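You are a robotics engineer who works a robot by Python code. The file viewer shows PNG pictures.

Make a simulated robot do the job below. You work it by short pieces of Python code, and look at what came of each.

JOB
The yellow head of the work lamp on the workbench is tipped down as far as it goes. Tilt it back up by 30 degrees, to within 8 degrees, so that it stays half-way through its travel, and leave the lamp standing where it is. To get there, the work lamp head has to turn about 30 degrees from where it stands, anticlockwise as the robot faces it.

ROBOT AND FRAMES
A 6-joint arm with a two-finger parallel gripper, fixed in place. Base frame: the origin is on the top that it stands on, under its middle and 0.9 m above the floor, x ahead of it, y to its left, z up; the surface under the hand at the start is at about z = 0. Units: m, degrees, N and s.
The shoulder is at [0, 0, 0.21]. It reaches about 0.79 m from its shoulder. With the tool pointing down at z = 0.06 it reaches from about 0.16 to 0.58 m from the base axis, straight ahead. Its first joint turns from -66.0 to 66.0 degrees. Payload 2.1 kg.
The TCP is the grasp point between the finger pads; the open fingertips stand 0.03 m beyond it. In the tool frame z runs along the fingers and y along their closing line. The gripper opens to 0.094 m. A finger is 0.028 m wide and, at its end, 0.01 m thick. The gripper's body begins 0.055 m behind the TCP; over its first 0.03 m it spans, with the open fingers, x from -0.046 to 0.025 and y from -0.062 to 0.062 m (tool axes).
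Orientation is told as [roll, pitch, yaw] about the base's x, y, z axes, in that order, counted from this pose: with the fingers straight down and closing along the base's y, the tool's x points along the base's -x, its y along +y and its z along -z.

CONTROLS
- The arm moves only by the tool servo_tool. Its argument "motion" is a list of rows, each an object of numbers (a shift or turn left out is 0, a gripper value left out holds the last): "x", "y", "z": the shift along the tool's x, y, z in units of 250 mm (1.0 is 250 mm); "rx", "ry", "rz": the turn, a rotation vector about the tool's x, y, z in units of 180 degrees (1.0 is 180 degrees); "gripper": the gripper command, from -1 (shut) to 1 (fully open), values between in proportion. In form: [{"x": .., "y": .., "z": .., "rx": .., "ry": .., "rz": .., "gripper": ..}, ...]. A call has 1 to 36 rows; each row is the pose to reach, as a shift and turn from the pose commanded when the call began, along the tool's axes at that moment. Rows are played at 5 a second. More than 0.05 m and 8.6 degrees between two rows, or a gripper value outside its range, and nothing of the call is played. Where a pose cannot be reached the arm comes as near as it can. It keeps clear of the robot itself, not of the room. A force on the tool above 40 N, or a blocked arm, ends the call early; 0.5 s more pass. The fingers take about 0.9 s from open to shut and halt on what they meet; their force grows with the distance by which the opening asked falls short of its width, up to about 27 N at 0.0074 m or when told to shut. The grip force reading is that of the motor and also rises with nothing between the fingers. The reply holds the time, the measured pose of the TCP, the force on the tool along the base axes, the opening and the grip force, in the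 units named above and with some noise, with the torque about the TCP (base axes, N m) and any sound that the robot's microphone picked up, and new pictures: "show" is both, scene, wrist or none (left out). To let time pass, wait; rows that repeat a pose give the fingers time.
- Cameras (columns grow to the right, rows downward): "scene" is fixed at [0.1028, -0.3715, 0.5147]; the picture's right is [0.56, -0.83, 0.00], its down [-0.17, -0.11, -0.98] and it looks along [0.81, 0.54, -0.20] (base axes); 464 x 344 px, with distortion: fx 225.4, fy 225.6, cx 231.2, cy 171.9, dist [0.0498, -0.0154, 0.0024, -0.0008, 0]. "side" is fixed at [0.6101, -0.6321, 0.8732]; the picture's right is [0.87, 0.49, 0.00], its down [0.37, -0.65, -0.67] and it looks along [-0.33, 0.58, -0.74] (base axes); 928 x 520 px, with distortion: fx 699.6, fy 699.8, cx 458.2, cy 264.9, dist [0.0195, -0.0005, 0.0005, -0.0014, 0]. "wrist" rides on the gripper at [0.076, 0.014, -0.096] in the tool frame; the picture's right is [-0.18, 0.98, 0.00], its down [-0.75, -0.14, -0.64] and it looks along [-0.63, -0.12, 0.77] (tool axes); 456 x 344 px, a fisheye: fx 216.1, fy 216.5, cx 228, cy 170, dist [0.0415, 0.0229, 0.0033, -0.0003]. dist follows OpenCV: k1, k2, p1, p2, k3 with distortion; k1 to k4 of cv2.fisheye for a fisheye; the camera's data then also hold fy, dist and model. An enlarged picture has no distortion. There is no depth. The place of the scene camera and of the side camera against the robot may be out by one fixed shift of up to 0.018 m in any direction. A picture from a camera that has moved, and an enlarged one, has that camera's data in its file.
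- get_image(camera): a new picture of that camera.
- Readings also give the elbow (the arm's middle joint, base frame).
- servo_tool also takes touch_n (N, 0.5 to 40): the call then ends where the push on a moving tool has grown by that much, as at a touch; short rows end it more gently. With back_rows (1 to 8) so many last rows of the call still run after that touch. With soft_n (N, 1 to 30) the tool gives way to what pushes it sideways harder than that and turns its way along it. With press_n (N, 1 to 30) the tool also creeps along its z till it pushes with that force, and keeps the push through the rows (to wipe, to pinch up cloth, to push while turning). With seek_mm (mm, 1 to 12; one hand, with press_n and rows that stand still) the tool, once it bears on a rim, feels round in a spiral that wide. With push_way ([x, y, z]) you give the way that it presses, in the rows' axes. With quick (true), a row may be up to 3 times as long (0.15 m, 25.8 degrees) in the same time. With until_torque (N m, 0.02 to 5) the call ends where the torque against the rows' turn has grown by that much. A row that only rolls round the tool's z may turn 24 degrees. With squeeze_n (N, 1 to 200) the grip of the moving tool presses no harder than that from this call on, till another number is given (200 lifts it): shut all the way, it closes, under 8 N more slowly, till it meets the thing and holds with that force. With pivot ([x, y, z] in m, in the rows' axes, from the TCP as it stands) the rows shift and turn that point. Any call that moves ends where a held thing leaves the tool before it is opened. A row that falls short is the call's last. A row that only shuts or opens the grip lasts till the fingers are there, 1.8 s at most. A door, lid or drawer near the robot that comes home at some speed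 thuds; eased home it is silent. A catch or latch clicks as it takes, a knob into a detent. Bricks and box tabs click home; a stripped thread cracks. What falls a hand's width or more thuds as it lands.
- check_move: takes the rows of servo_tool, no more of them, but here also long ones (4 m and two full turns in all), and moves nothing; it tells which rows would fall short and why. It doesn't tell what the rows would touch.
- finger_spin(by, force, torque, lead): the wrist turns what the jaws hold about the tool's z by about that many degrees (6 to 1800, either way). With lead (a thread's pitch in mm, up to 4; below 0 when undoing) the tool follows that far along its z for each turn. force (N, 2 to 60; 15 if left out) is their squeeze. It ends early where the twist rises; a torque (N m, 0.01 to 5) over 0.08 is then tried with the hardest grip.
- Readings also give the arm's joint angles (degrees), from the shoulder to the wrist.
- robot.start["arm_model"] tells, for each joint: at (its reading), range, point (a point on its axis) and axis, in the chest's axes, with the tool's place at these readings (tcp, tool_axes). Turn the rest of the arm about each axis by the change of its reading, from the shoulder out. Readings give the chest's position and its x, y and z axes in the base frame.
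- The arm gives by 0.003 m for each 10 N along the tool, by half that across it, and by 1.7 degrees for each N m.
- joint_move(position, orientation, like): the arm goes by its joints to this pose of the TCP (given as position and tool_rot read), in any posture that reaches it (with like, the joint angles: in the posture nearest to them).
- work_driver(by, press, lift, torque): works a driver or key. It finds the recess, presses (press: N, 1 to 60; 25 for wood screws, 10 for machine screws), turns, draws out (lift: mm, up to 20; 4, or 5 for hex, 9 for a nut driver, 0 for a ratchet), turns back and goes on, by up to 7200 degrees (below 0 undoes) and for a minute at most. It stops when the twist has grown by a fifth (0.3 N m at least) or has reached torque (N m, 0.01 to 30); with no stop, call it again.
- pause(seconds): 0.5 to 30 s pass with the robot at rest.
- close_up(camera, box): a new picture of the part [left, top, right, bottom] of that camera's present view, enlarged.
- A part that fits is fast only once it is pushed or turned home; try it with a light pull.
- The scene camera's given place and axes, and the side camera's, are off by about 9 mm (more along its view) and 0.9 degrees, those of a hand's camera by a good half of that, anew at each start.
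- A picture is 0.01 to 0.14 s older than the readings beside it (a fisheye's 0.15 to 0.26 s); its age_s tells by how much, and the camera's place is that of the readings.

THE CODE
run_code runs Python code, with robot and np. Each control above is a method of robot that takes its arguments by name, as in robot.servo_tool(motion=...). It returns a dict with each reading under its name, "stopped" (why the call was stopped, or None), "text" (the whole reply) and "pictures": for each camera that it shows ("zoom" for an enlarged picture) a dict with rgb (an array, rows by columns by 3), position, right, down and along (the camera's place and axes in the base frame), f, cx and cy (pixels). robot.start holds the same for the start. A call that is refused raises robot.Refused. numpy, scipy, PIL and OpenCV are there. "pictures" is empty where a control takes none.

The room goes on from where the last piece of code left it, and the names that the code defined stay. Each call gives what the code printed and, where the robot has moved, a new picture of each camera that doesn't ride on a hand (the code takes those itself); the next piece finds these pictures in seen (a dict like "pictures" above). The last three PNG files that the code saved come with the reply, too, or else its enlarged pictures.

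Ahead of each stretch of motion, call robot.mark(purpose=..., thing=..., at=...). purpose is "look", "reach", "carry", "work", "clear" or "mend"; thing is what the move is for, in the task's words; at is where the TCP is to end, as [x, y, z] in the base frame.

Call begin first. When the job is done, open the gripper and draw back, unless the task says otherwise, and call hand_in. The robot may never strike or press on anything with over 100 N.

Request:
begin()

```text
The code runs in /workdir/runs/start0.
clock: 0.0
position: [0.2417, -0.1527, 0.459]
tool_rot: [0.0, -0.1, 0.0]
wrist_force: [-0.6, 0.6, 1.1]
wrist_torque: [-0.03, 0.03, 0.02]
width: 0.0943
grasp_force: 0.1
joint angles: [32.2, 7.0, 0.0, 38.3, 0.0, 90.0, -32.2]
elbow: [0.0258, -0.0176, 0.4611]
chest position: [0.0003, 0.0006, 0.2092]
chest axes: [[1.0, 0.0004, 0.0], [-0.0004, 1.0, 0.0], [0.0, 0.0, 1.0]]
at 0 s; pictures: scene, side
```

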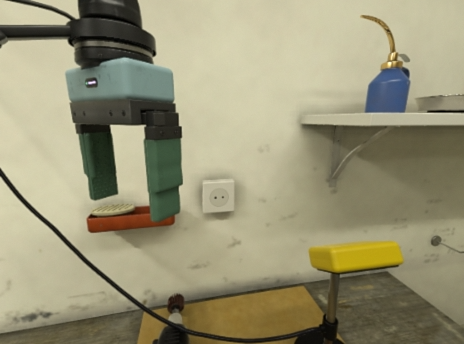

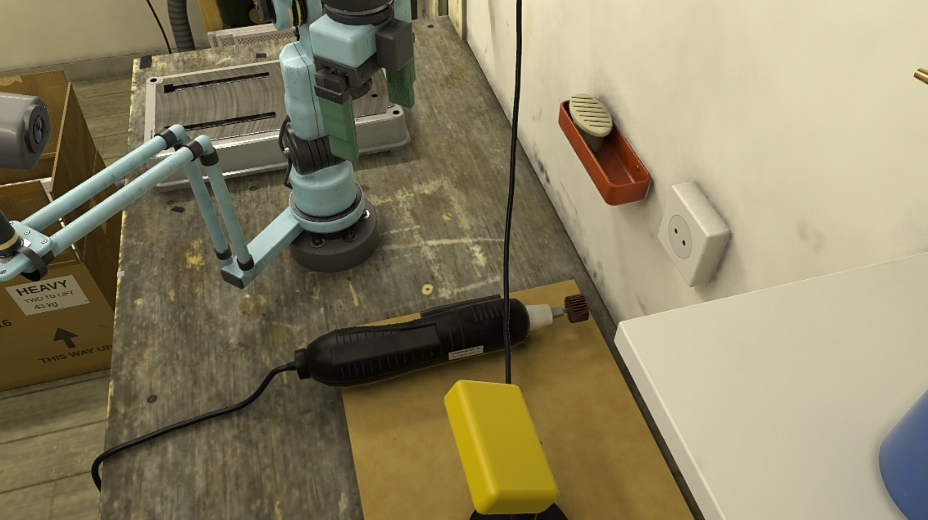

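```python
from PIL import Image
print(robot.start.keys())
print(robot.start['arm_model'])
r=robot.get_image(camera='wrist')
print(r['text'])
w0=r['pictures']['wrist']
print({k:v for k,v in w0.items() if k!='rgb'})
Image.fromarray(w0['rgb']).resize((912,688),Image.LANCZOS).save('w0.png')
z1=robot.close_up(camera='scene',box=[280,220,440,344])['pictures']['zoom']
Image.fromarray(z1['rgb']).save('z1.png')
z2=robot.close_up(camera='side',box=[410,360,620,520])['pictures']['zoom']
Image.fromarray(z2['rgb']).save('z2.png')
for z in (z1,z2): print({k:v for k,v in z.items() if k!='rgb'},z['rgb'].shape)
```

```text
dict_keys(['stopped', 'text', 'clock', 'position', 'tool_rot', 'wrist_force', 'wrist_torque', 'width', 'grasp_force', 'joint angles', 'elbow', 'chest position', 'chest axes', 'pictures', 'arm_model'])
{'at': [32.22, 7.04, 0.0, 38.25, 0.0, 89.99, -32.23], 'range': [[-64.0, 64.0], [-52.0, 84.0], [0.0, 0.0], [28.0, 167.0], [-164.0, 164.0], [-115.0, 115.0], [-172.0, 172.0]], 'point': [[0.0, 0.0, -0.11], [0.0, 0.0, 0.0], [0.0078, -0.0049, 0.0744], [0.0259, -0.0163, 0.2481], [0.1569, -0.0988, 0.4445], [0.2415, -0.1522, 0.4445], [0.2415, -0.1522, 0.3835]], 'axis': [[0.0, 0.0, -1.0], [0.0, 0.0, 0.0], [0.0, 0.0, 0.0], [0.0, 0.0, 0.0], [0.846, -0.5331, 0.0], [0.5331, 0.846, -0.0001], [0.0, -0.0001, -1.0]], 'slides': [False, False, False, False, False, False, False], 'tcp': [0.2415, -0.1522, 0.2485], 'tool_axes': [[-1.0, -0.0003, 0.0], [-0.0003, 1.0, -0.0001], [0.0, -0.0001, -1.0]]}
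taken
{'position': array([ 0.1647, -0.1371,  0.5551]), 'right': array([0.1834, 0.983 , 0.0018]), 'down': array([ 0.7531, -0.1417,  0.6426]), 'along': array([ 0.6318, -0.1165, -0.7663]), 'f': 216.1, 'cx': 228.0, 'cy': 170.0, 'fy': 216.5, 'dist': array([ 0.0415,  0.0229,  0.0033, -0.0003]), 'model': 'fisheye', 'age_s': 0.165}
{'position': array([ 0.1028, -0.3715,  0.5147]), 'right': array([ 0.5553, -0.8317,  0.    ]), 'down': array([-0.1704, -0.1138, -0.9788]), 'along': array([ 0.814 ,  0.5435, -0.2049]), 'f': 649.2, 'cx': -128.5, 'cy': -133.1, 'age_s': 0.027} (348, 464, 3)
{'position': array([ 0.6101, -0.6321,  0.8732]), 'right': array([0.8712, 0.4909, 0.    ]), 'down': array([ 0.3655, -0.6486, -0.6676]), 'along': array([-0.3277,  0.5816, -0.7445]), 'f': 2276.6, 'cx': 279.0, 'cy': -309.1, 'age_s': 0.032} (518, 928, 3)
at 0 s; pictures: w0.png, z1.png, z2.png
```

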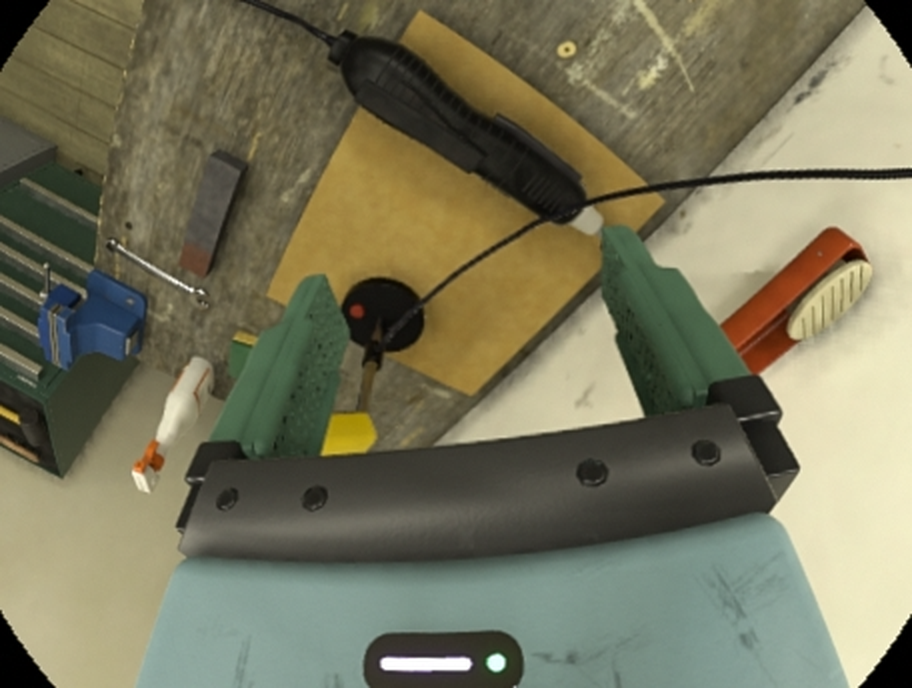

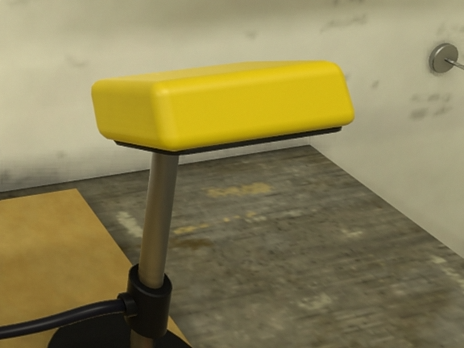

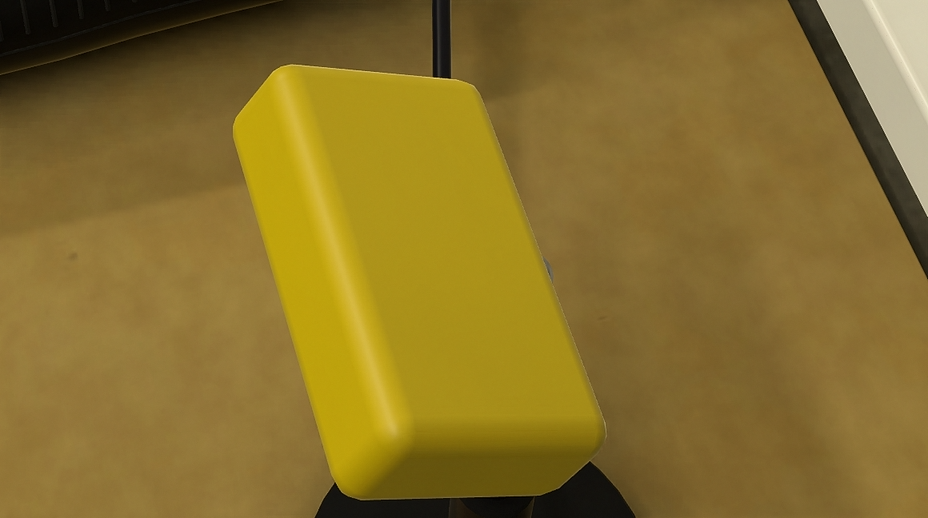

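```python
z3=robot.close_up(camera='wrist',box=[140,125,240,235])['pictures']['zoom']
Image.fromarray(z3['rgb']).resize((z3['rgb'].shape[1]*2,z3['rgb'].shape[0]*2),Image.LANCZOS).save('z3.png')
z4=robot.close_up(camera='scene',box=[300,290,370,344])['pictures']['zoom']
Image.fromarray(z4['rgb']).resize((z4['rgb'].shape[1]*2,z4['rgb'].shape[0]*2),Image.LANCZOS).save('z4.png')
z5=robot.close_up(camera='scene',box=[300,225,410,305])['pictures']['zoom']
Image.fromarray(z5['rgb']).resize((z5['rgb'].shape[1]*2,z5['rgb'].shape[0]*2),Image.LANCZOS).save('z5.png')
for z in (z3,z4,z5): print({k:v for k,v in z.items() if k!='rgb'},z['rgb'].shape)
```

```text
{'position': array([ 0.1647, -0.1371,  0.5551]), 'right': array([0.1834, 0.983 , 0.0018]), 'down': array([ 0.7531, -0.1417,  0.6426]), 'along': array([ 0.6318, -0.1165, -0.7663]), 'f': 836.5, 'cx': 387.8, 'cy': 184.8, 'age_s': 0.165} (456, 456, 3)
{'position': array([ 0.1028, -0.3715,  0.5147]), 'right': array([ 0.5553, -0.8317,  0.    ]), 'down': array([-0.1704, -0.1138, -0.9788]), 'along': array([ 0.814 ,  0.5435, -0.2049]), 'f': 1500.7, 'cx': -441.5, 'cy': -763.0, 'age_s': 0.027} (348, 464, 3)
{'position': array([ 0.1028, -0.3715,  0.5147]), 'right': array([ 0.5553, -0.8317,  0.    ]), 'down': array([-0.1704, -0.1138, -0.9788]), 'along': array([ 0.814 ,  0.5435, -0.2049]), 'f': 978.3, 'cx': -292.8, 'cy': -219.9, 'age_s': 0.027} (348, 464, 3)
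at 0 s; pictures: z3.png, z4.png, z5.png
```

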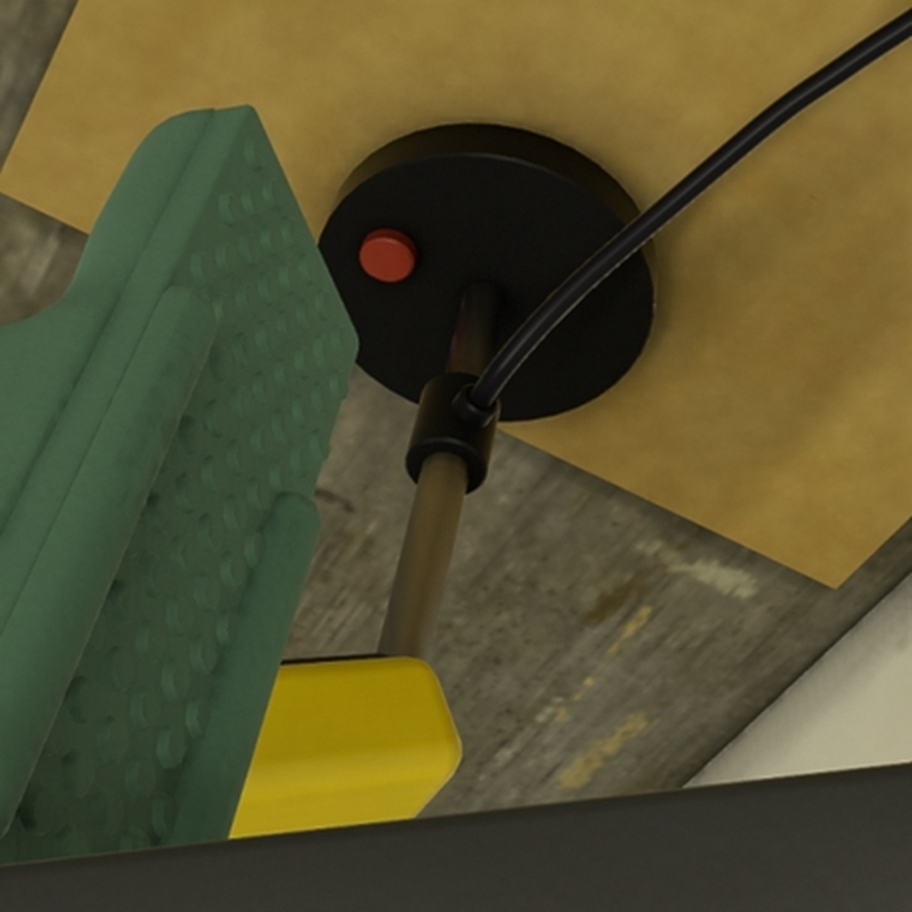

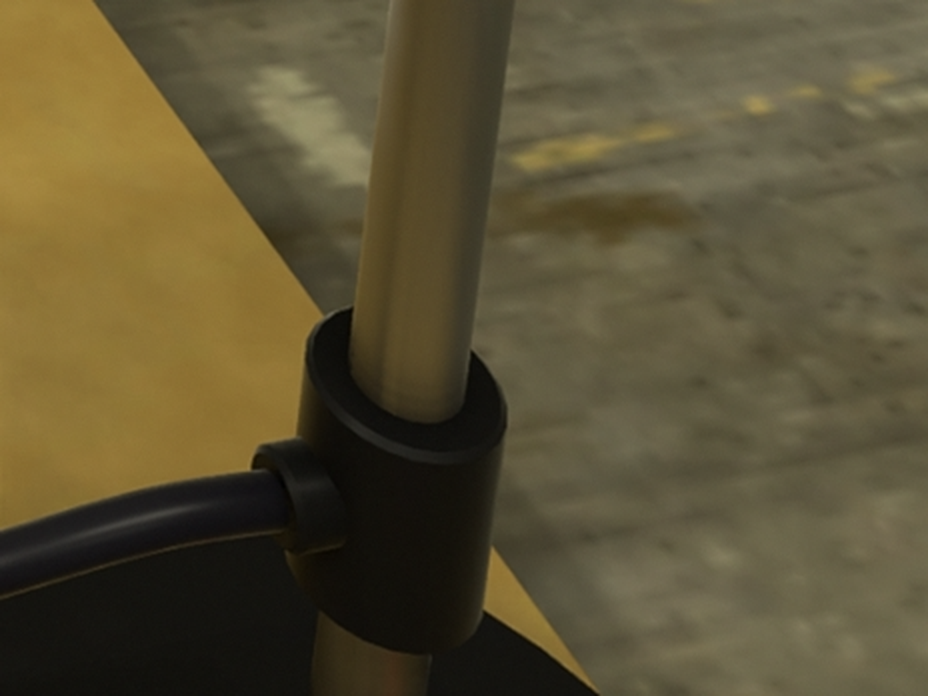

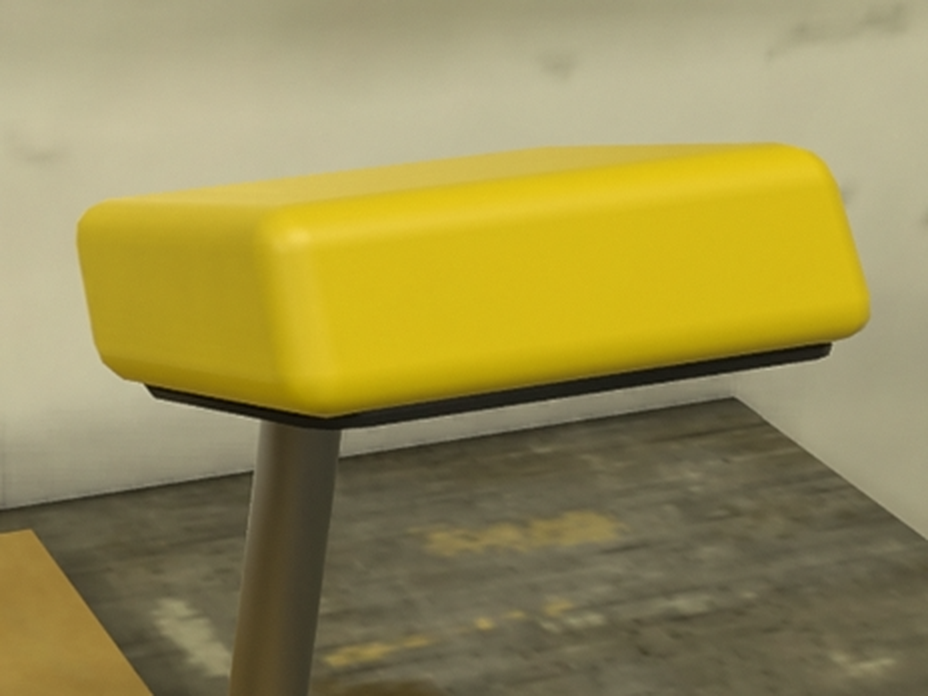

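```python
import cv2
from scipy.spatial.transform import Rotation as Rot
def ray(c,u,v):
    if c.get('dist') is not None:
        K=np.array([[c['f'],0,c['cx']],[0,c.get('fy',c['f']),c['cy']],[0,0,1]])
        p=np.array([[[u,v]]],float)
        if c.get('model')=='fisheye': x,y=cv2.fisheye.undistortPoints(p,K,np.array(c['dist'],float))[0,0]
        else: x,y=cv2.undistortPoints(p,K,np.array(c['dist'],float))[0,0]
    else:
        x=(u-c['cx'])/c['f']; y=(v-c['cy'])/c['f']
    d=np.array(c['along'])+x*np.array(c['right'])+y*np.array(c['down'])
    return np.array(c['position']),d/np.linalg.norm(d)
def proj(c,P):
    P=np.atleast_2d(P)-np.array(c['position'])
    Q=np.stack([P@c['right'],P@c['down'],P@c['along']],1)
    if c.get('dist') is not None:
        K=np.array([[c['f'],0,c['cx']],[0,c.get('fy',c['f']),c['cy']],[0,0,1]])
        if c.get('model')=='fisheye': return cv2.fisheye.projectPoints(Q[None],np.zeros(3),np.zeros(3),K,np.array(c['dist'],float))[0][0]
        return cv2.projectPoints(Q,np.zeros(3),np.zeros(3),K,np.array(c['dist'],float))[0][:,0]
    return np.stack([c['cx']+c['f']*Q[:,0]/Q[:,2],c['cy']+c['f']*Q[:,1]/Q[:,2]],1)
def tri(*rs):
    A=np.zeros((3,3));b=np.zeros(3)
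    for o,d in rs:
        M=np.eye(3)-np.outer(d,d);A+=M;b+=M@o
    p=np.linalg.solve(A,b)
    return p.round(4),[round(float(np.linalg.norm(np.cross(p-o,d))),4) for o,d in rs]
def atz(r,z):
    o,d=r;return (o+d*(z-o[2])/d[2]).round(4)
S0=robot.start['pictures']
print('near-left top', tri(ray(z5,290/2,225/2),ray(z2,285,75)))
print('near-right top', tri(ray(z5,810/2,160/2),ray(z2,395,435)))
print('far-left top', tri(ray(z5,90/2,212/2),ray(z2,473,88),ray(z3,455/2,755/2)))
print('near-left bot', tri(ray(z5,310/2,400/2),ray(z2,237,128)))
print('near-right bot', tri(ray(z5,865/2,325/2),ray(z2,342,490)))
print('collar top', tri(ray(z4,407/2,385/2),ray(z3,446/2,468/2)))
print('lead', tri(ray(z4,280/2,500/2),ray(z3,478/2,400/2)))
print('post foot', atz(ray(z3,480/2,295/2),0.02),atz(ray(z3,480/2,295/2),0.03))
print('button', atz(ray(z3,388/2,258/2),0.03))
for u,v in[(320,270),(655,300),(480,155),(500,420)]: print(atz(ray(z3,u/2,v/2),0.025))
```

```text
near-left top (array([ 0.4432, -0.3292,  0.331 ]), [0.003, 0.003])
near-right top (array([ 0.5186, -0.4057,  0.3316]), [0.0041, 0.0041])
far-left top (array([ 0.4858, -0.2834,  0.2965]), [0.0035, 0.0067, 0.0052])
near-left bot (array([ 0.4323, -0.3369,  0.3059]), [0.0036, 0.0036])
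near-right bot (array([ 0.5094, -0.416 ,  0.3071]), [0.0034, 0.0034])
collar top (array([ 0.5317, -0.3197,  0.1379]), [0.0005, 0.0005])
lead (array([ 0.5167, -0.3059,  0.1221]), [0.0005, 0.0005])
post foot [ 0.5454 -0.3281  0.02  ] [ 0.5383 -0.3245  0.03  ]
button [ 0.5143 -0.3542  0.03  ]
[ 0.5183 -0.3845  0.025 ]
[ 0.5572 -0.2584  0.025 ]
[ 0.4786 -0.3069  0.025 ]
[ 0.6076 -0.3377  0.025 ]
at 0 s; pictures: none, as the robot has not moved
```

```python
sc=S0['scene'];sd=S0['side']
print({k:v for k,v in sc.items() if k!='rgb'})
Image.fromarray(sc['rgb']).resize((464*3,344*3),Image.LANCZOS).save('sc.png')
Image.fromarray(sd['rgb']).resize((928*2,520*2),Image.LANCZOS).save('sd.png')
def dens(pts,n=30):
    pts=np.array(pts,float);o=[]
    for a,b in zip(pts[:-1],pts[1:]):
        o+= [a+(b-a)*t for t in np.linspace(0,1,n,endpoint=False)]
    return np.array(o)
Lw=np.array([(385,342),(420,305),(470,265),(530,228),(590,202),(660,186),(740,177),(820,174),(910,174)])/2
Ls=dens([(0,172),(30,208),(60,238),(100,274),(150,311),(190,332),(230,340),(280,338),(320,331)])
Ld=dens([(520,0),(517,100),(512,200),(506,280),(507,340),(509,383)])
rs=[ray(sc,*p) for p in Ls]; rd=[ray(sd,*p) for p in Ld]
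for p in Lw:
    rw=ray(w0,*p)
    a=min([tri(rw,r) for r in rs],key=lambda t:t[1][0]); b=min([tri(rw,r) for r in rd],key=lambda t:t[1][0])
    print(p,a,b)
for r1 in rd[::15]:
    print(min([tri(r1,r) for r in rs],key=lambda t:t[1][0]))
```

```text
{'position': array([ 0.1028, -0.3715,  0.5147]), 'right': array([ 0.5553, -0.8317,  0.    ]), 'down': array([-0.1704, -0.1138, -0.9788]), 'along': array([ 0.814 ,  0.5435, -0.2049]), 'f': 225.4, 'cx': 231.2, 'cy': 171.9, 'fy': 225.6, 'dist': array([ 0.0498, -0.0154,  0.0024, -0.0008,  0.    ]), 'model': 'radial', 'age_s': 0.027}
[192.5 171. ] (array([ 0.5135, -0.2985,  0.1143]), [0.0003, 0.0003]) (array([ 0.4454, -0.253 ,  0.2159]), [0.0139, 0.0139])
[210.  152.5] (array([ 0.4726, -0.2409,  0.101 ]), [0.0002, 0.0002]) (array([ 0.4364, -0.2198,  0.1662]), [0.0095, 0.0095])
[235.  132.5] (array([ 0.4331, -0.1687,  0.0888]), [0.0002, 0.0002]) (array([ 0.4226, -0.1673,  0.1076]), [0.0002, 0.0002])
[265. 114.] (array([ 0.3918, -0.0907,  0.0952]), [0.0004, 0.0004]) (array([ 0.3819, -0.0929,  0.1162]), [0.0, 0.0])
[295. 101.] (array([ 0.3506, -0.0289,  0.1374]), [0.0, 0.0]) (array([ 0.3491, -0.0297,  0.1411]), [0.0002, 0.0002])
[330.  93.] (array([0.3244, 0.0317, 0.1771]), [0.0001, 0.0001]) (array([0.3227, 0.0302, 0.1816]), [0.0005, 0.0005])
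[370.   88.5] (array([0.3115, 0.1043, 0.2013]), [0.0001, 0.0001]) (array([0.2986, 0.0831, 0.2317]), [0.0004, 0.0004])
[410.  87.] (array([0.2965, 0.1657, 0.2395]), [0.0001, 0.0001]) (array([0.2784, 0.1238, 0.2838]), [0.0004, 0.0004])
[455.  87.] (array([0.2822, 0.235 , 0.2797]), [0.0001, 0.0001]) (array([0.2592, 0.1621, 0.3327]), [0.0008, 0.0008])
(array([0.2305, 0.2175, 0.392 ]), [0.0004, 0.0004])
(array([0.2484, 0.1837, 0.3387]), [0.0006, 0.0006])
(array([0.2694, 0.1437, 0.2864]), [0.0006, 0.0006])
(array([0.2916, 0.0975, 0.2372]), [0.0006, 0.0006])
(array([0.3162, 0.0457, 0.1914]), [0.0007, 0.0007])
(array([0.3348, 0.0038, 0.159 ]), [0.001, 0.001])
(array([ 0.3561, -0.0456,  0.1324]), [0.0003, 0.0003])
(array([ 0.3744, -0.078 ,  0.1122]), [0.0003, 0.0003])
(array([ 0.3949, -0.1161,  0.102 ]), [0.0001, 0.0001])
(array([ 0.4105, -0.1439,  0.0975]), [0.0004, 0.0004])
at 0 s; pictures: sc.png, sd.png
```

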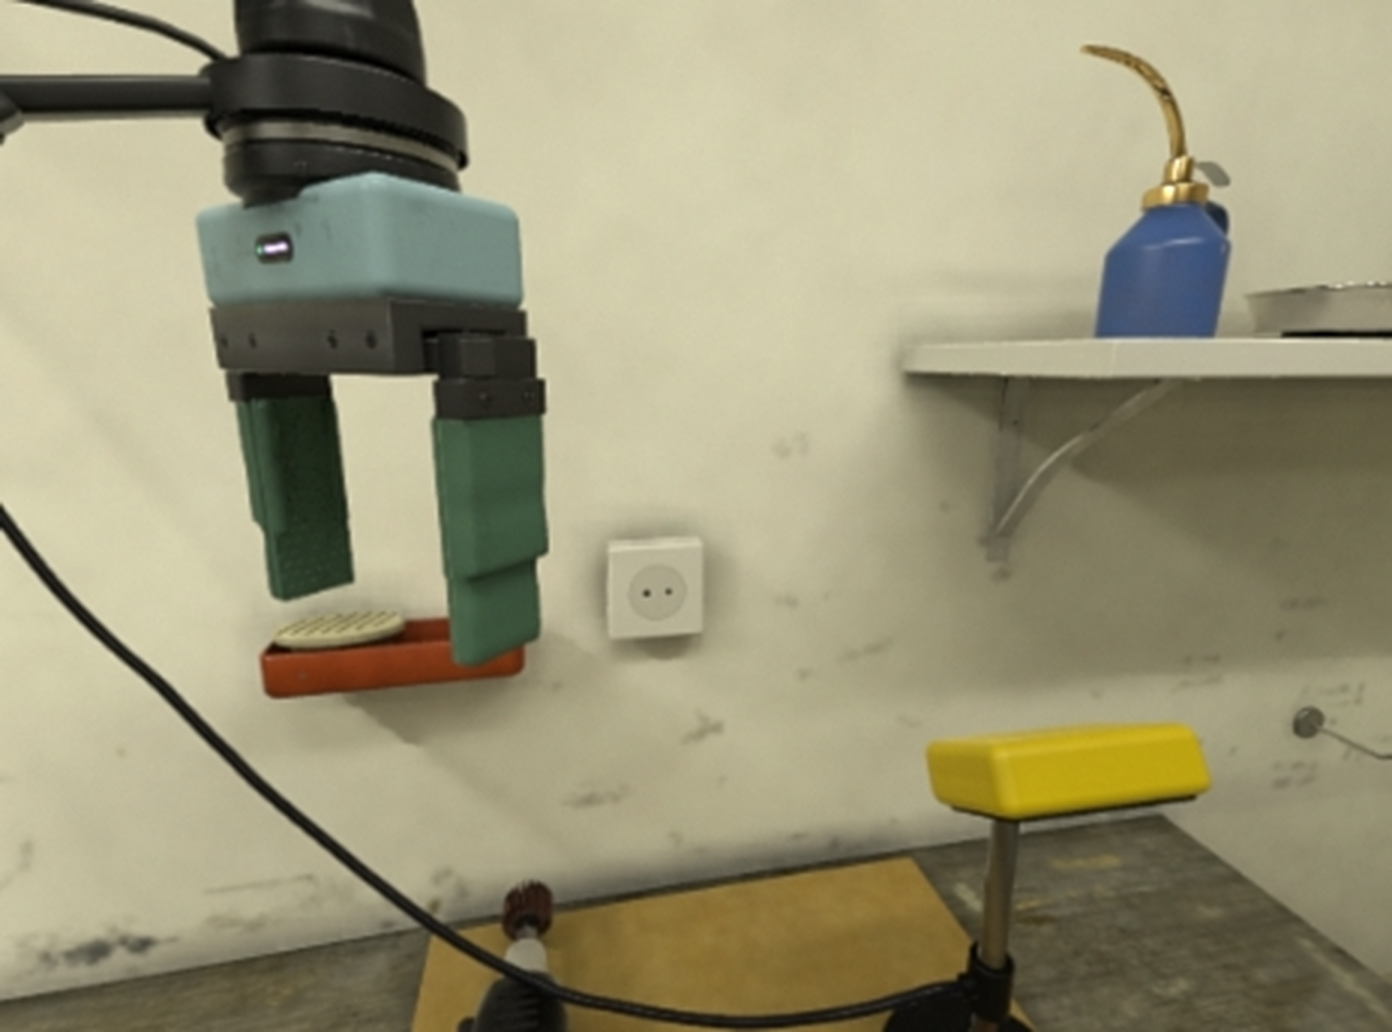

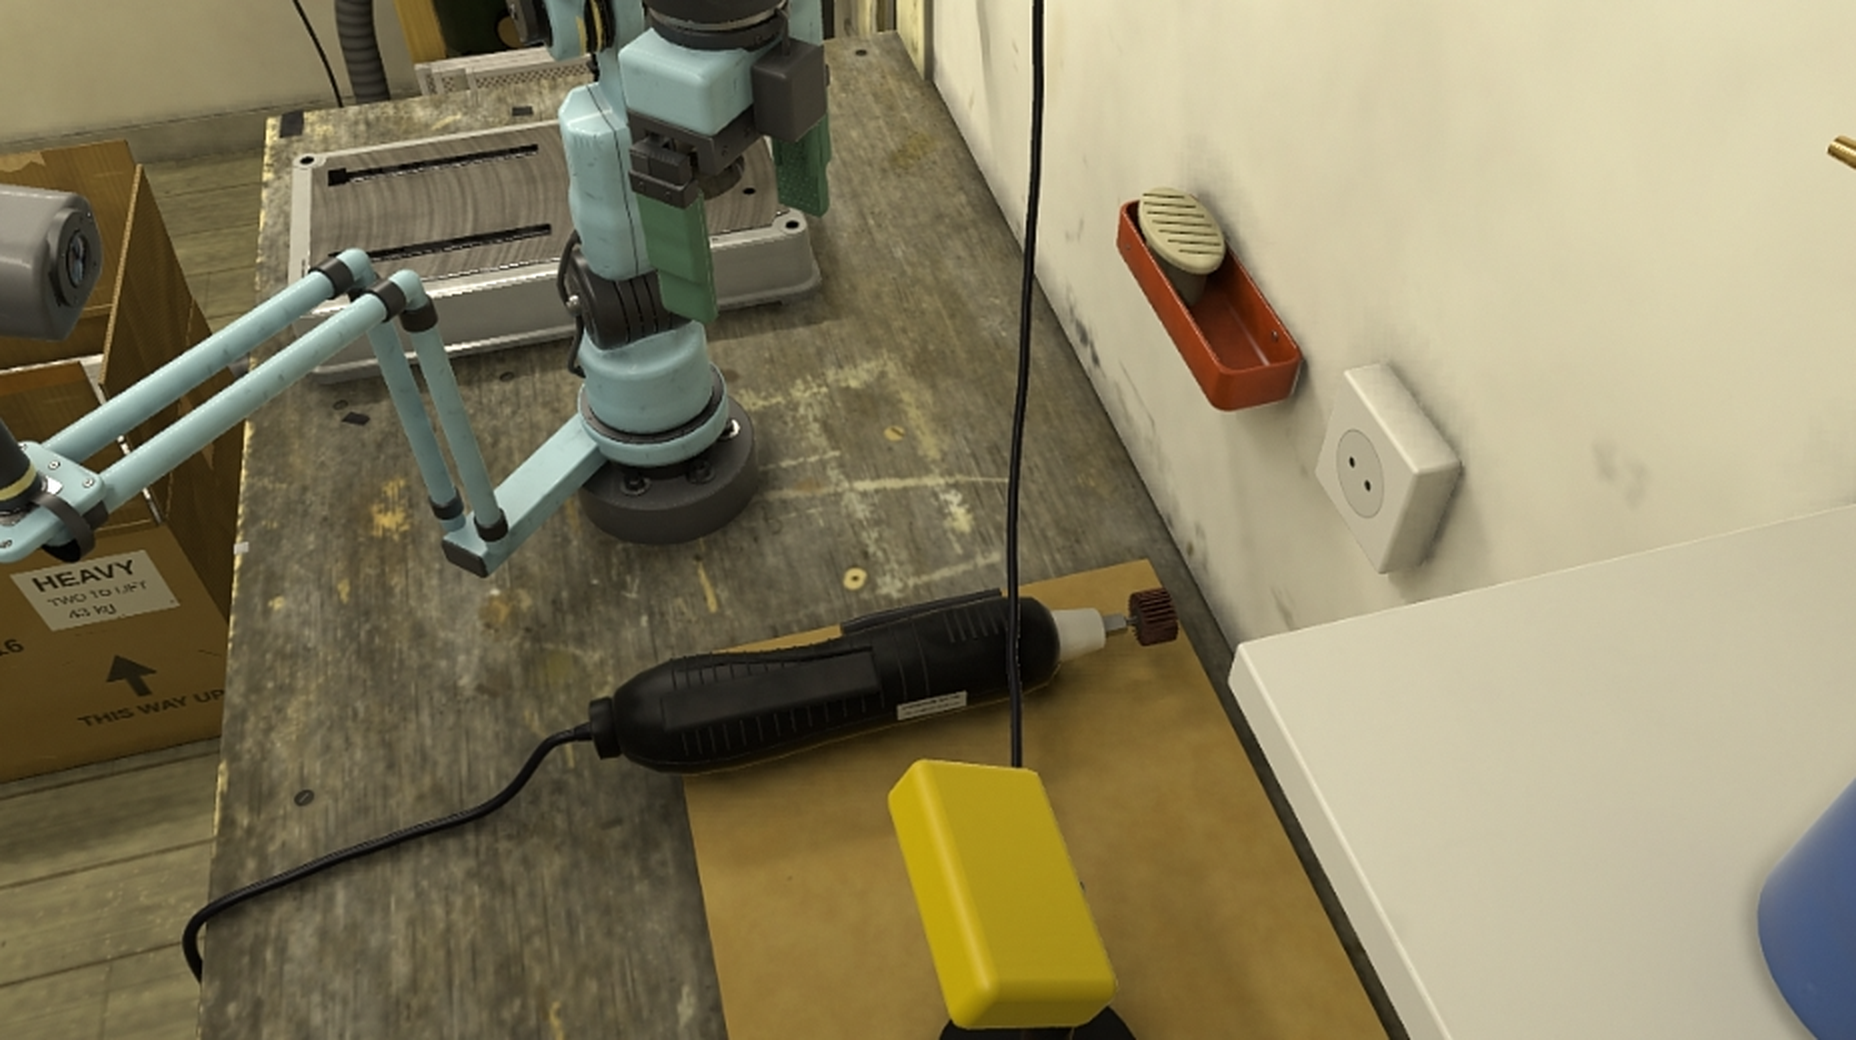

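```python
print('shelf corner',tri(ray(sd,1238/2,645/2),ray(sc,1115/3,338/3)))
from scipy.optimize import least_squares
def ymask(c):
    h=cv2.cvtColor(c['rgb'],cv2.COLOR_RGB2HSV)
    m=((h[...,0]>=22)&(h[...,0]<=32)&(h[...,1]>190)&(h[...,2]>70)).astype(np.uint8)
    m=cv2.morphologyEx(m,cv2.MORPH_OPEN,np.ones((3,3)))
    n,l,st,_=cv2.connectedComponentsWithStats(m)
    return (l==1+np.argmax(st[1:,4])).astype(np.uint8)
def hull(c):
    m=ymask(c);cs,_=cv2.findContours(m,cv2.RETR_EXTERNAL,cv2.CHAIN_APPROX_NONE)
    return cv2.convexHull(max(cs,key=len))[:,0].astype(float)
ims=[]
for c in (z5,z2,z3):
    im=c['rgb'].copy();cv2.polylines(im,[hull(c).astype(np.int32)],True,(255,0,0),1);ims.append(im)
W=sum(i.shape[1] for i in ims);H=max(i.shape[0] for i in ims)
o=np.zeros((H,W,3),np.uint8);x=0
for i in ims:o[:i.shape[0],x:x+i.shape[1]]=i;x+=i.shape[1]
Image.fromarray(o).save('h.png')
```

```text
shelf corner (array([ 0.5676, -0.3509,  0.5305]), [0.005, 0.005])
at 0 s; pictures: h.png
```

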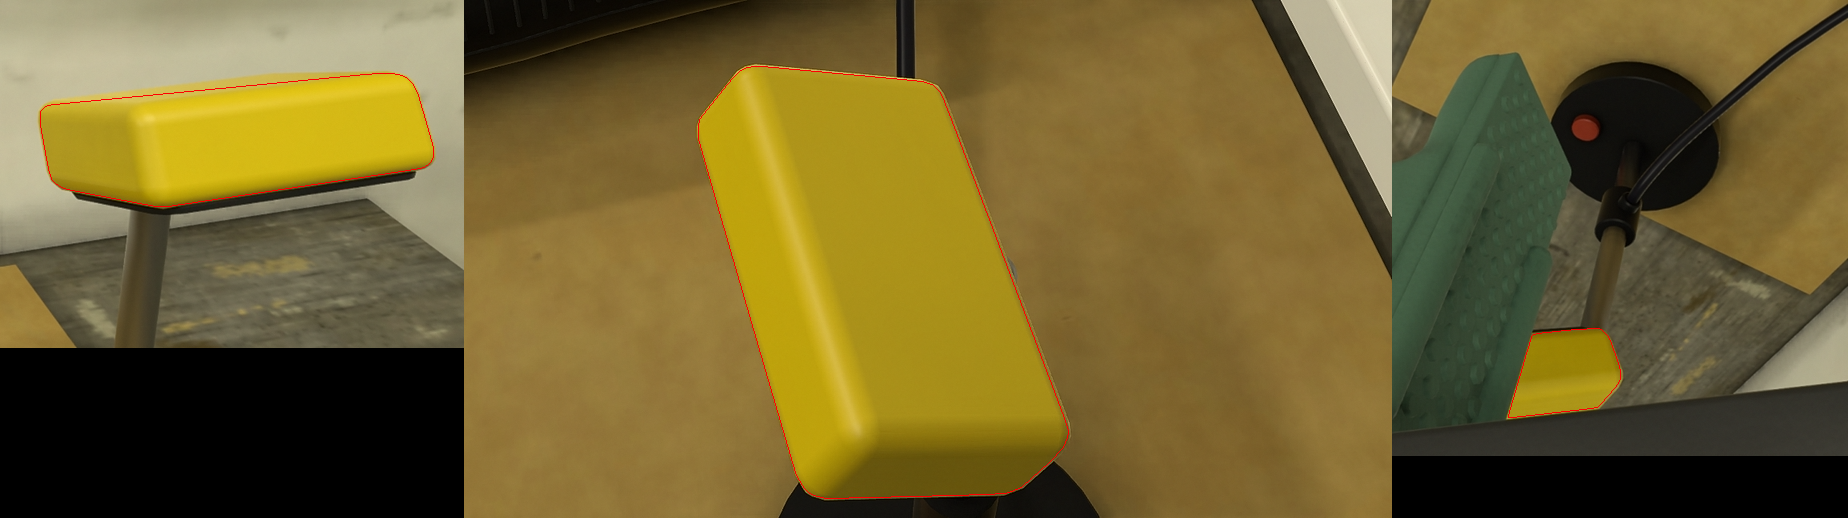

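```python
def ymask(c,s=190):
    h=cv2.cvtColor(c['rgb'],cv2.COLOR_RGB2HSV)
    m=((h[...,0]>=22)&(h[...,0]<=32)&(h[...,1]>s)&(h[...,2]>70)).astype(np.uint8)
    m=cv2.morphologyEx(m,cv2.MORPH_OPEN,np.ones((3,3)))
    n,l,st,_=cv2.connectedComponentsWithStats(m)
    return (l==1+np.argmax(st[1:,4])).astype(np.uint8)
def contour(c,s=190,n=80):
    cs,_=cv2.findContours(ymask(c,s),cv2.RETR_EXTERNAL,cv2.CHAIN_APPROX_NONE)
    p=max(cs,key=len)[:,0].astype(float)
    return p[np.linspace(0,len(p)-1,n).astype(int)]
def frame(yaw,tilt):
    y,t=np.radians([yaw,tilt]);a=np.array([np.cos(y),np.sin(y),0]);rt=np.array([np.sin(y),-np.cos(y),0]);up=np.array([0,0,1.])
    return a,rt*np.cos(t)+up*np.sin(t),-rt*np.sin(t)+up*np.cos(t)
i=np.arange(300)+.5;ph=np.arccos(1-2*i/300);th=np.pi*(1+5**.5)*i
SP=np.stack([np.cos(th)*np.sin(ph),np.sin(th)*np.sin(ph),np.cos(ph)],1)
def boxpts(p):
    a,r,n=frame(p[3],p[4]);h=np.array(p[5:8])/2-p[8]
    L=np.sign(SP)*h+SP*p[8]
    return p[:3]+L@np.stack([a,r,n])
def adj(c,e):
    R=Rot.from_rotvec(np.radians(e[3:6])).as_matrix();d=dict(c)
    d['position']=np.array(c['position'])+e[:3]
    for k in('right','down','along'):d[k]=R@np.array(c[k])
    return d
from scipy.spatial import ConvexHull
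def sil(c,p,pts):
    q=proj(c,boxpts(p));E=ConvexHull(q).equations
    return (pts@E[:,:2].T+E[:,2]).max(1)
c5=contour(z5,130);c2=contour(z2);c3=contour(z3,n=60)
c3=c3[(c3[:,0]>150)&(c3[:,1]<403)]
def res(x):
    p=x[:9];es=x[9:].reshape(3,6)
    o=[(sil(adj(z5,es[0]),p,c5)+.5)/1.5,(sil(adj(z2,es[1]),p,c2)+.5)/1.5,(sil(adj(z3,es[2]),p,c3)+.5)/1.5]
    sg=np.array([.007]*3+[.6]*3)
    o+=[es[0]/sg,es[1]/sg,es[2]/sg*2]
    return np.concatenate(o)
x0=np.r_[.5,-.35,.3,-45,30,.12,.075,.035,.006,np.zeros(18)]
f=least_squares(res,x0,x_scale=np.r_[[.01]*3,1,1,[.01]*4,np.tile([.01]*3+[1]*3,3)],diff_step=None,loss='soft_l1')
np.set_printoptions(precision=4,suppress=True,linewidth=150)
print(f.x[:9],f.cost);print(f.x[9:].reshape(3,6));print(np.sqrt(np.diag(np.linalg.inv(f.jac.T@f.jac)))[:9])
P0=f.x[:9].copy();E0=f.x[9:].reshape(3,6).copy()
print('collar top', tri(ray(adj(z4,E0[0]),407/2,385/2),ray(adj(z3,E0[2]),446/2,468/2)))
a,r_,n_=frame(P0[3],P0[4]);print(P0[:3]-r_*P0[6]/2)
```

```text
[  0.4996  -0.3461   0.2994 -45.2031  29.3521   0.1187   0.0741   0.0345   0.0083] 10.157798591422091
[[ 0.0083  0.0035 -0.0015 -0.0609  0.7428 -0.2338]
 [ 0.0028  0.0023  0.0027  0.4458 -0.4447  0.3954]
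 [-0.0024 -0.0014 -0.0003 -0.01    0.0088 -0.1508]]
[0.0061 0.0041 0.0058 0.5795 0.586  0.0015 0.0012 0.0005 0.0006]
collar top (array([ 0.5242, -0.3199,  0.1417]), [0.0002, 0.0002])
[ 0.5225 -0.3233  0.2812]
at 0 s; pictures: none, as the robot has not moved
```

```python
R0=np.diag([-1.,1,-1])
def Rof(rpy): return Rot.from_euler('xyz',rpy,degrees=True).as_matrix()@R0
cmdP=np.array(robot.start['position']);cmdR=Rof(robot.start['tool_rot'])
def rows(poses,P=None,R=None):
    P=cmdP if P is None else P;R=cmdR if R is None else R
    o=[]
    for q in poses:
        d=R.T@(q[0]-P)/.25;v=Rot.from_matrix(R.T@q[1]).as_rotvec()/np.pi
        row=dict(zip(['x','y','z','rx','ry','rz'],map(float,np.r_[d,v])))
        if len(q)>2:row['gripper']=float(q[2])
        o.append(row)
    return o
a,r_,n_=frame(P0[3],30)
Rg=np.stack([-r_,np.cross(a,-r_),a],1)
pre=P0[:3]+r_*0.010-a*(P0[5]/2+0.065)
def Rpath(s): return Rot.from_euler('z',P0[3]*s,degrees=True).as_matrix()@Rot.from_euler('y',-90*s,degrees=True).as_matrix()@R0@Rot.from_euler('z',60*s,degrees=True).as_matrix()
print(Rg,Rpath(1),pre)
N=20;t=np.arange(1,N+1)/N;ss=t*t*(3-2*t)
poses=[(cmdP+(pre-cmdP)*s,Rpath(s),1) for s in ss]
print(max(np.degrees(Rot.from_matrix(p[1].T@q[1]).magnitude()) for p,q in zip(poses[:-1],poses[1:])))
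print(robot.check_move(motion=rows(poses))['text'])
for p in poses[::3]:print(p[0],p[0]-.196*p[1][:,2],p[0]+p[1]@[.076,.014,-.096])
```

```text
[[ 0.6145  0.3548  0.7046]
 [ 0.6102  0.3523 -0.7096]
 [-0.5     0.866   0.    ]] [[ 0.6145  0.3548  0.7046]
 [ 0.6102  0.3523 -0.7096]
 [-0.5     0.866  -0.    ]] [ 0.4059 -0.264   0.3044]
9.970864974716202
every row is in reach
[ 0.2429 -0.1535  0.4579] [ 0.2407 -0.1535  0.6539] [ 0.166  -0.1385  0.553 ]
[ 0.2588 -0.1643  0.4429] [ 0.227  -0.1617  0.6363] [ 0.1722 -0.1349  0.5256]
[ 0.288  -0.1841  0.4154] [ 0.2061 -0.1655  0.5926] [ 0.1952 -0.1267  0.4728]
[ 0.3238 -0.2083  0.3817] [ 0.1958 -0.1551  0.5203] [ 0.242 -0.12   0.408]
[ 0.3596 -0.2326  0.3479] [ 0.2102 -0.1375  0.4319] [ 0.3032 -0.1231  0.3475]
[ 0.3888 -0.2524  0.3205] [ 0.2417 -0.1268  0.3523] [ 0.3578 -0.1344  0.3029]
[ 0.4047 -0.2632  0.3055] [ 0.2658 -0.1249  0.3077] [ 0.3877 -0.1438  0.2802]
at 0 s; pictures: scene, side
```

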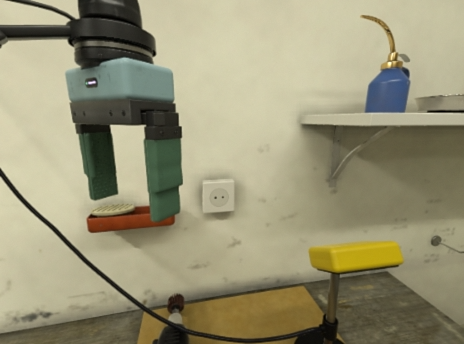

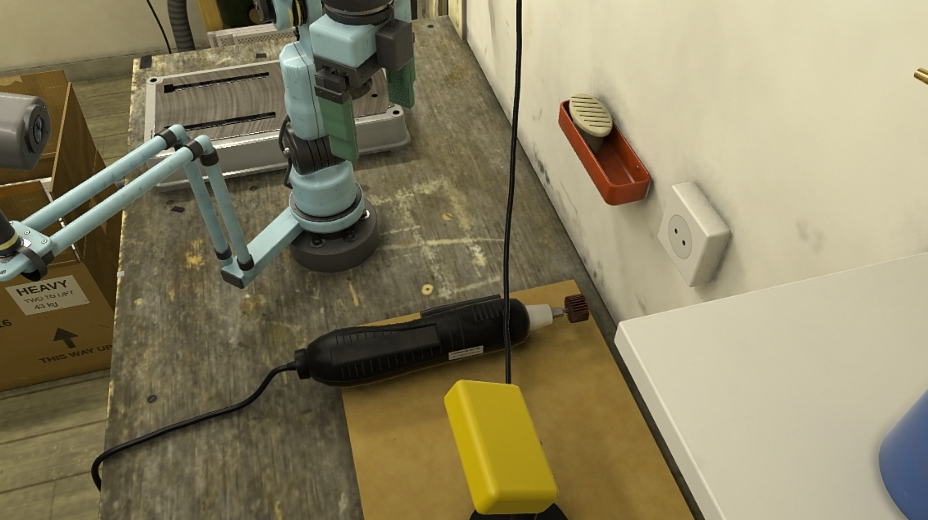

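```python
def Rz(d):return Rot.from_euler('z',d,degrees=True).as_matrix()
def Ry(d):return Rot.from_euler('y',d,degrees=True).as_matrix()
def ik(P,R):
    w=P-.196*R[:,2]-[0,0,.21];az=np.degrees(np.arctan2(w[1],w[0]));h=np.hypot(*w[:2]);D=np.linalg.norm(w)
    e=np.arctan2(w[2],h)+np.arccos((.0625+D*D-.3217**2)/(.5*D))
    fa=np.degrees(np.arctan2(w[2]-.25*np.sin(e),h-.25*np.cos(e)))-37.62
    z=(Rz(az)@Ry(-fa)).T@R[:,2]
    j4=np.degrees(np.arctan(z[1]/-z[2]));j5=np.degrees(np.arccos(z[0]))*np.sign(-z[2])
    return np.round([-az,90-np.degrees(e),fa,j4,j5],1)
az0=np.degrees(np.arctan2(cmdP[1],cmdP[0]));az1=np.degrees(np.arctan2(pre[1],pre[0]))
N=26;t=np.arange(1,N+1)/N;ss=t*t*(3-2*t)
poses=[]
for s in ss:
    P=cmdP+(pre-cmdP)*s;u=max(0,(s-.6)/.4)
    yaw=np.degrees(np.arctan2(P[1],P[0]))+(P0[3]-az1)*u*u
    poses.append((P,Rz(yaw)@Ry(-90*s)@R0@Rz(az0+(60-az0)*s),1))
    print(round(s,2),ik(*poses[-1][:2]))
print(max(np.degrees(Rot.from_matrix(p[1].T@q[1]).magnitude()) for p,q in zip(poses[:-1],poses[1:])),rows(poses)[0])
print(np.abs(poses[-1][1]-Rg).max())
print(robot.check_move(motion=rows(poses))['text'])
```

```text
0.0 [32.3  7.  -0.  -0.  89.6]
0.02 [32.3  6.3 -0.6 -0.  87.9]
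0.04 [32.3  5.1 -1.4  0.  85.3]
0.06 [32.4  3.6 -2.6  0.  81.7]
0.1 [32.4  1.7 -4.  -0.  77.2]
0.14 [32.4 -0.4 -5.8  0.  72.1]
0.18 [32.5 -2.8 -7.8  0.  66.2]
0.23 [ 32.5  -5.2 -10.   -0.   59.6]
0.28 [ 32.6  -7.6 -12.6   0.   52.6]
0.33 [ 32.6 -10.  -15.3  -0.   45. ]
0.39 [ 32.7 -12.2 -18.3  -0.   37. ]
0.44 [ 32.7 -14.2 -21.6  -0.   28.6]
0.5 [ 32.8 -15.7 -25.1  -0.   19.9]
0.56 [ 32.8 -16.8 -28.9  -0.   10.9]
0.61 [ 32.8 -17.2 -32.8  -0.7   1.9]
0.67 [ 32.6 -17.  -37.    4.3  -7.3]
0.72 [ 32.1 -16.1 -41.3   6.3 -16.5]
0.77 [ 31.3 -14.5 -45.6   8.7 -25.5]
0.82 [ 30.3 -12.3 -49.8  11.  -34.2]
0.86 [ 29.2  -9.6 -53.8  13.4 -42.3]
0.9 [ 28.1  -6.6 -57.5  15.6 -49.7]
0.94 [ 27.   -3.7 -60.6  17.6 -56. ]
0.96 [ 26.2  -0.9 -63.1  19.3 -61.1]
0.98 [ 25.5   1.2 -65.   20.7 -64.9]
1.0 [ 25.1   2.6 -66.1  21.6 -67.2]
1.0 [ 25.    3.1 -66.5  21.9 -68. ]
7.443059250305355 {'x': -0.0028348162054574284, 'y': -0.0019246751060411071, 'z': 0.002679345765838478, 'rx': 0.0011504485907658912, 'ry': -0.0012762243372649556, 'rz': 0.0022465631034326106, 'gripper': 1.0}
3.3306690738754696e-16
every row is in reach
at 0 s; pictures: scene, side
```

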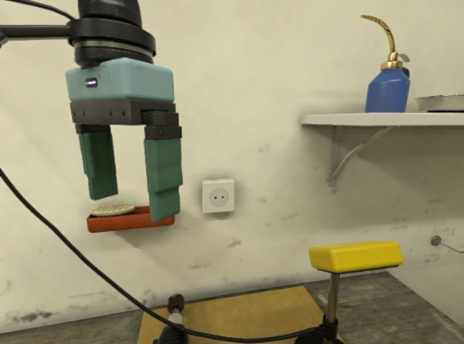

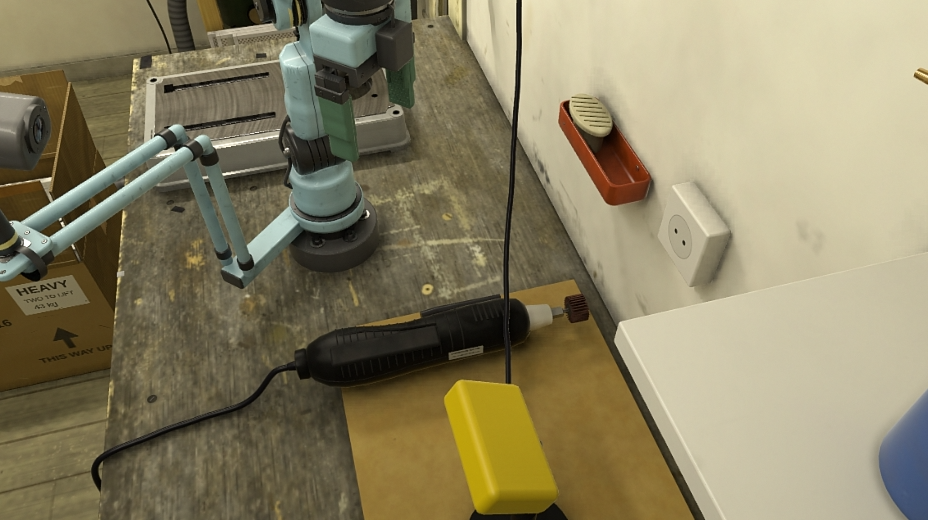

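```python
def go(poses,**k):
    global cmdP,cmdR
    r=robot.servo_tool(motion=rows(poses),**k)
    print(r['text'])
    if r['stopped'] or 'soft_n' in k: cmdP=np.array(r['position']);cmdR=Rof(r['tool_rot'])
    else: cmdP,cmdR=poses[-1][0].copy(),poses[-1][1].copy()
    return r
robot.mark(purpose='reach',thing='yellow head of the work lamp',at=pre.tolist())
r1=go(poses)
w1=robot.get_image(camera='wrist')['pictures']['wrist']
Image.fromarray(w1['rgb']).resize((912,688),Image.LANCZOS).save('w1.png')
print(cmdP,np.degrees(Rot.from_matrix(cmdR.T@Rof(r1['tool_rot'])).as_rotvec()))
```

```text
clock: 5.7
position: [0.4052, -0.2623, 0.3035]
tool_rot: [89.6, -30.2, -134.9]
wrist_force: [0.0, 0.7, -0.4]
wrist_torque: [-0.01, 0.0, 0.03]
width: 0.0943
grasp_force: 0.1
joint angles: [25.0, -0.2, 0.0, 128.4, -89.3, 20.2, 149.2]
elbow: [-0.0003, 0.0, 0.4572]
joints allow a turn about the tool's z of: [20.0, -320.0]
chest position: [0.0003, 0.0006, 0.2092]
chest axes: [[1.0, 0.0, 0.0], [0.0, 1.0, 0.0], [0.0, 0.0, 1.0]]
[ 0.4059 -0.264   0.3044] [ 0.248   0.2615 -0.2009]
at 6 s; pictures: scene, side, w1.png
```

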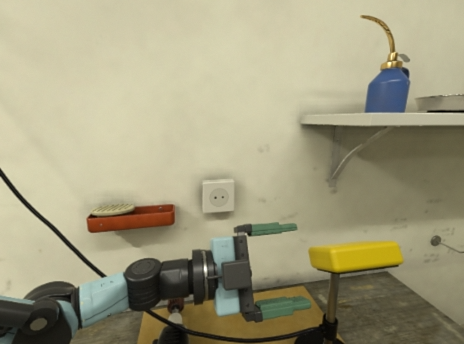

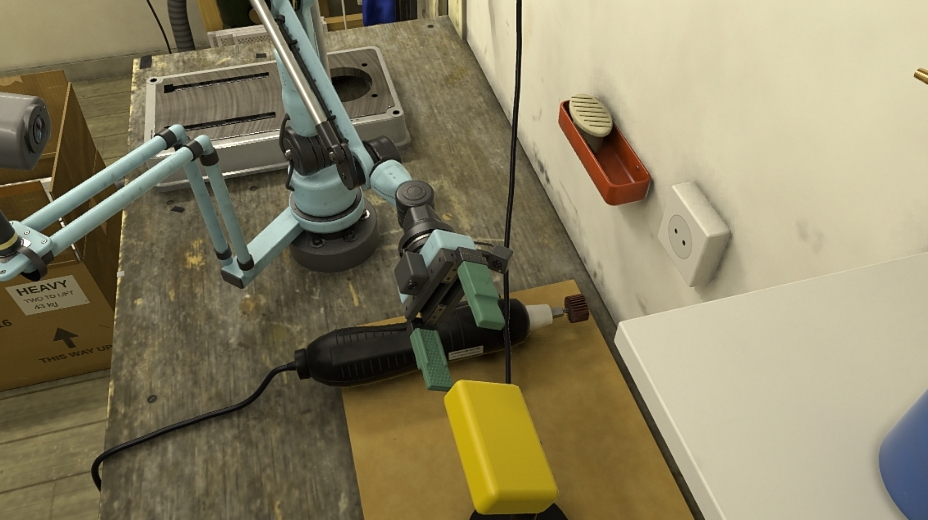

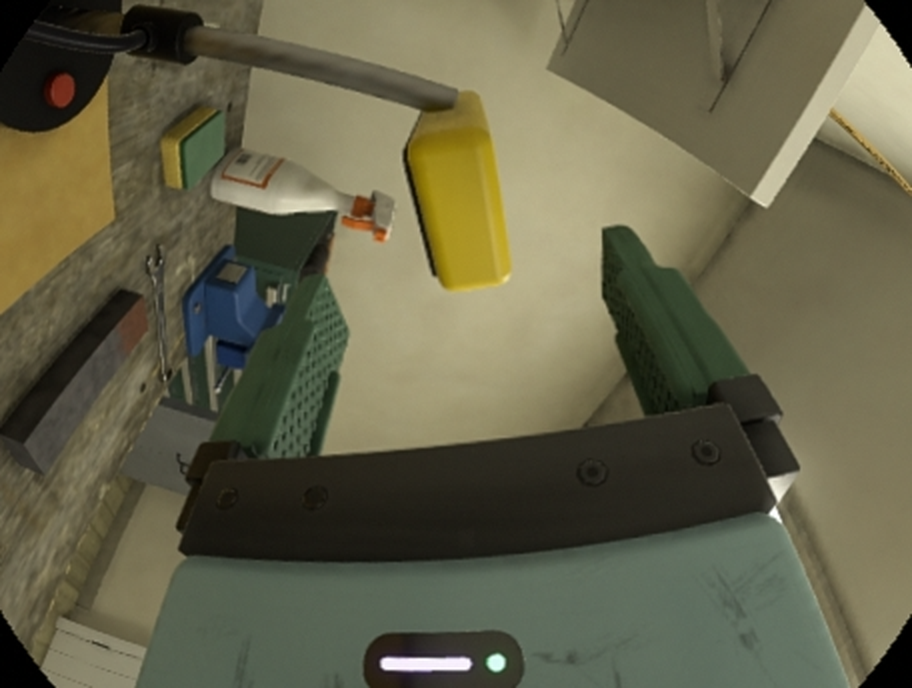

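```python
def cu(cam,box,name,k=2):
    z=robot.close_up(camera=cam,box=box)['pictures']['zoom']
    if name: Image.fromarray(z['rgb']).resize((z['rgb'].shape[1]*k,z['rgb'].shape[0]*k),Image.LANCZOS).save(name)
    return z
z6=cu('wrist',[170,35,290,155],'z6.png')
z7=cu('wrist',[195,25,255,85],'z7.png')
z8=cu('wrist',[50,0,260,150],'z8.png')
for z in (z6,z7,z8): print({k:v for k,v in z.items() if k!='rgb'},z['rgb'].shape)
```

```text
{'position': array([ 0.3903, -0.143 ,  0.2772]), 'right': array([0.2396, 0.2327, 0.9426]), 'down': array([-0.9645, -0.0544,  0.2585]), 'along': array([ 0.1114, -0.9711,  0.2114]), 'f': 700.2, 'cx': 219.9, 'cy': 504.4, 'age_s': 0.192} (456, 456, 3)
{'position': array([ 0.3903, -0.143 ,  0.2772]), 'right': array([0.2396, 0.2327, 0.9426]), 'down': array([-0.9645, -0.0544,  0.2585]), 'along': array([ 0.1114, -0.9711,  0.2114]), 'f': 1254.7, 'cx': 248.3, 'cy': 971.3, 'age_s': 0.192} (456, 456, 3)
{'position': array([ 0.3903, -0.143 ,  0.2772]), 'right': array([0.2396, 0.2327, 0.9426]), 'down': array([-0.9645, -0.0544,  0.2585]), 'along': array([ 0.1114, -0.9711,  0.2114]), 'f': 313.0, 'cx': 399.3, 'cy': 432.8, 'age_s': 0.192} (456, 456, 3)
at 6 s; pictures: z6.png, z7.png, z8.png
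```

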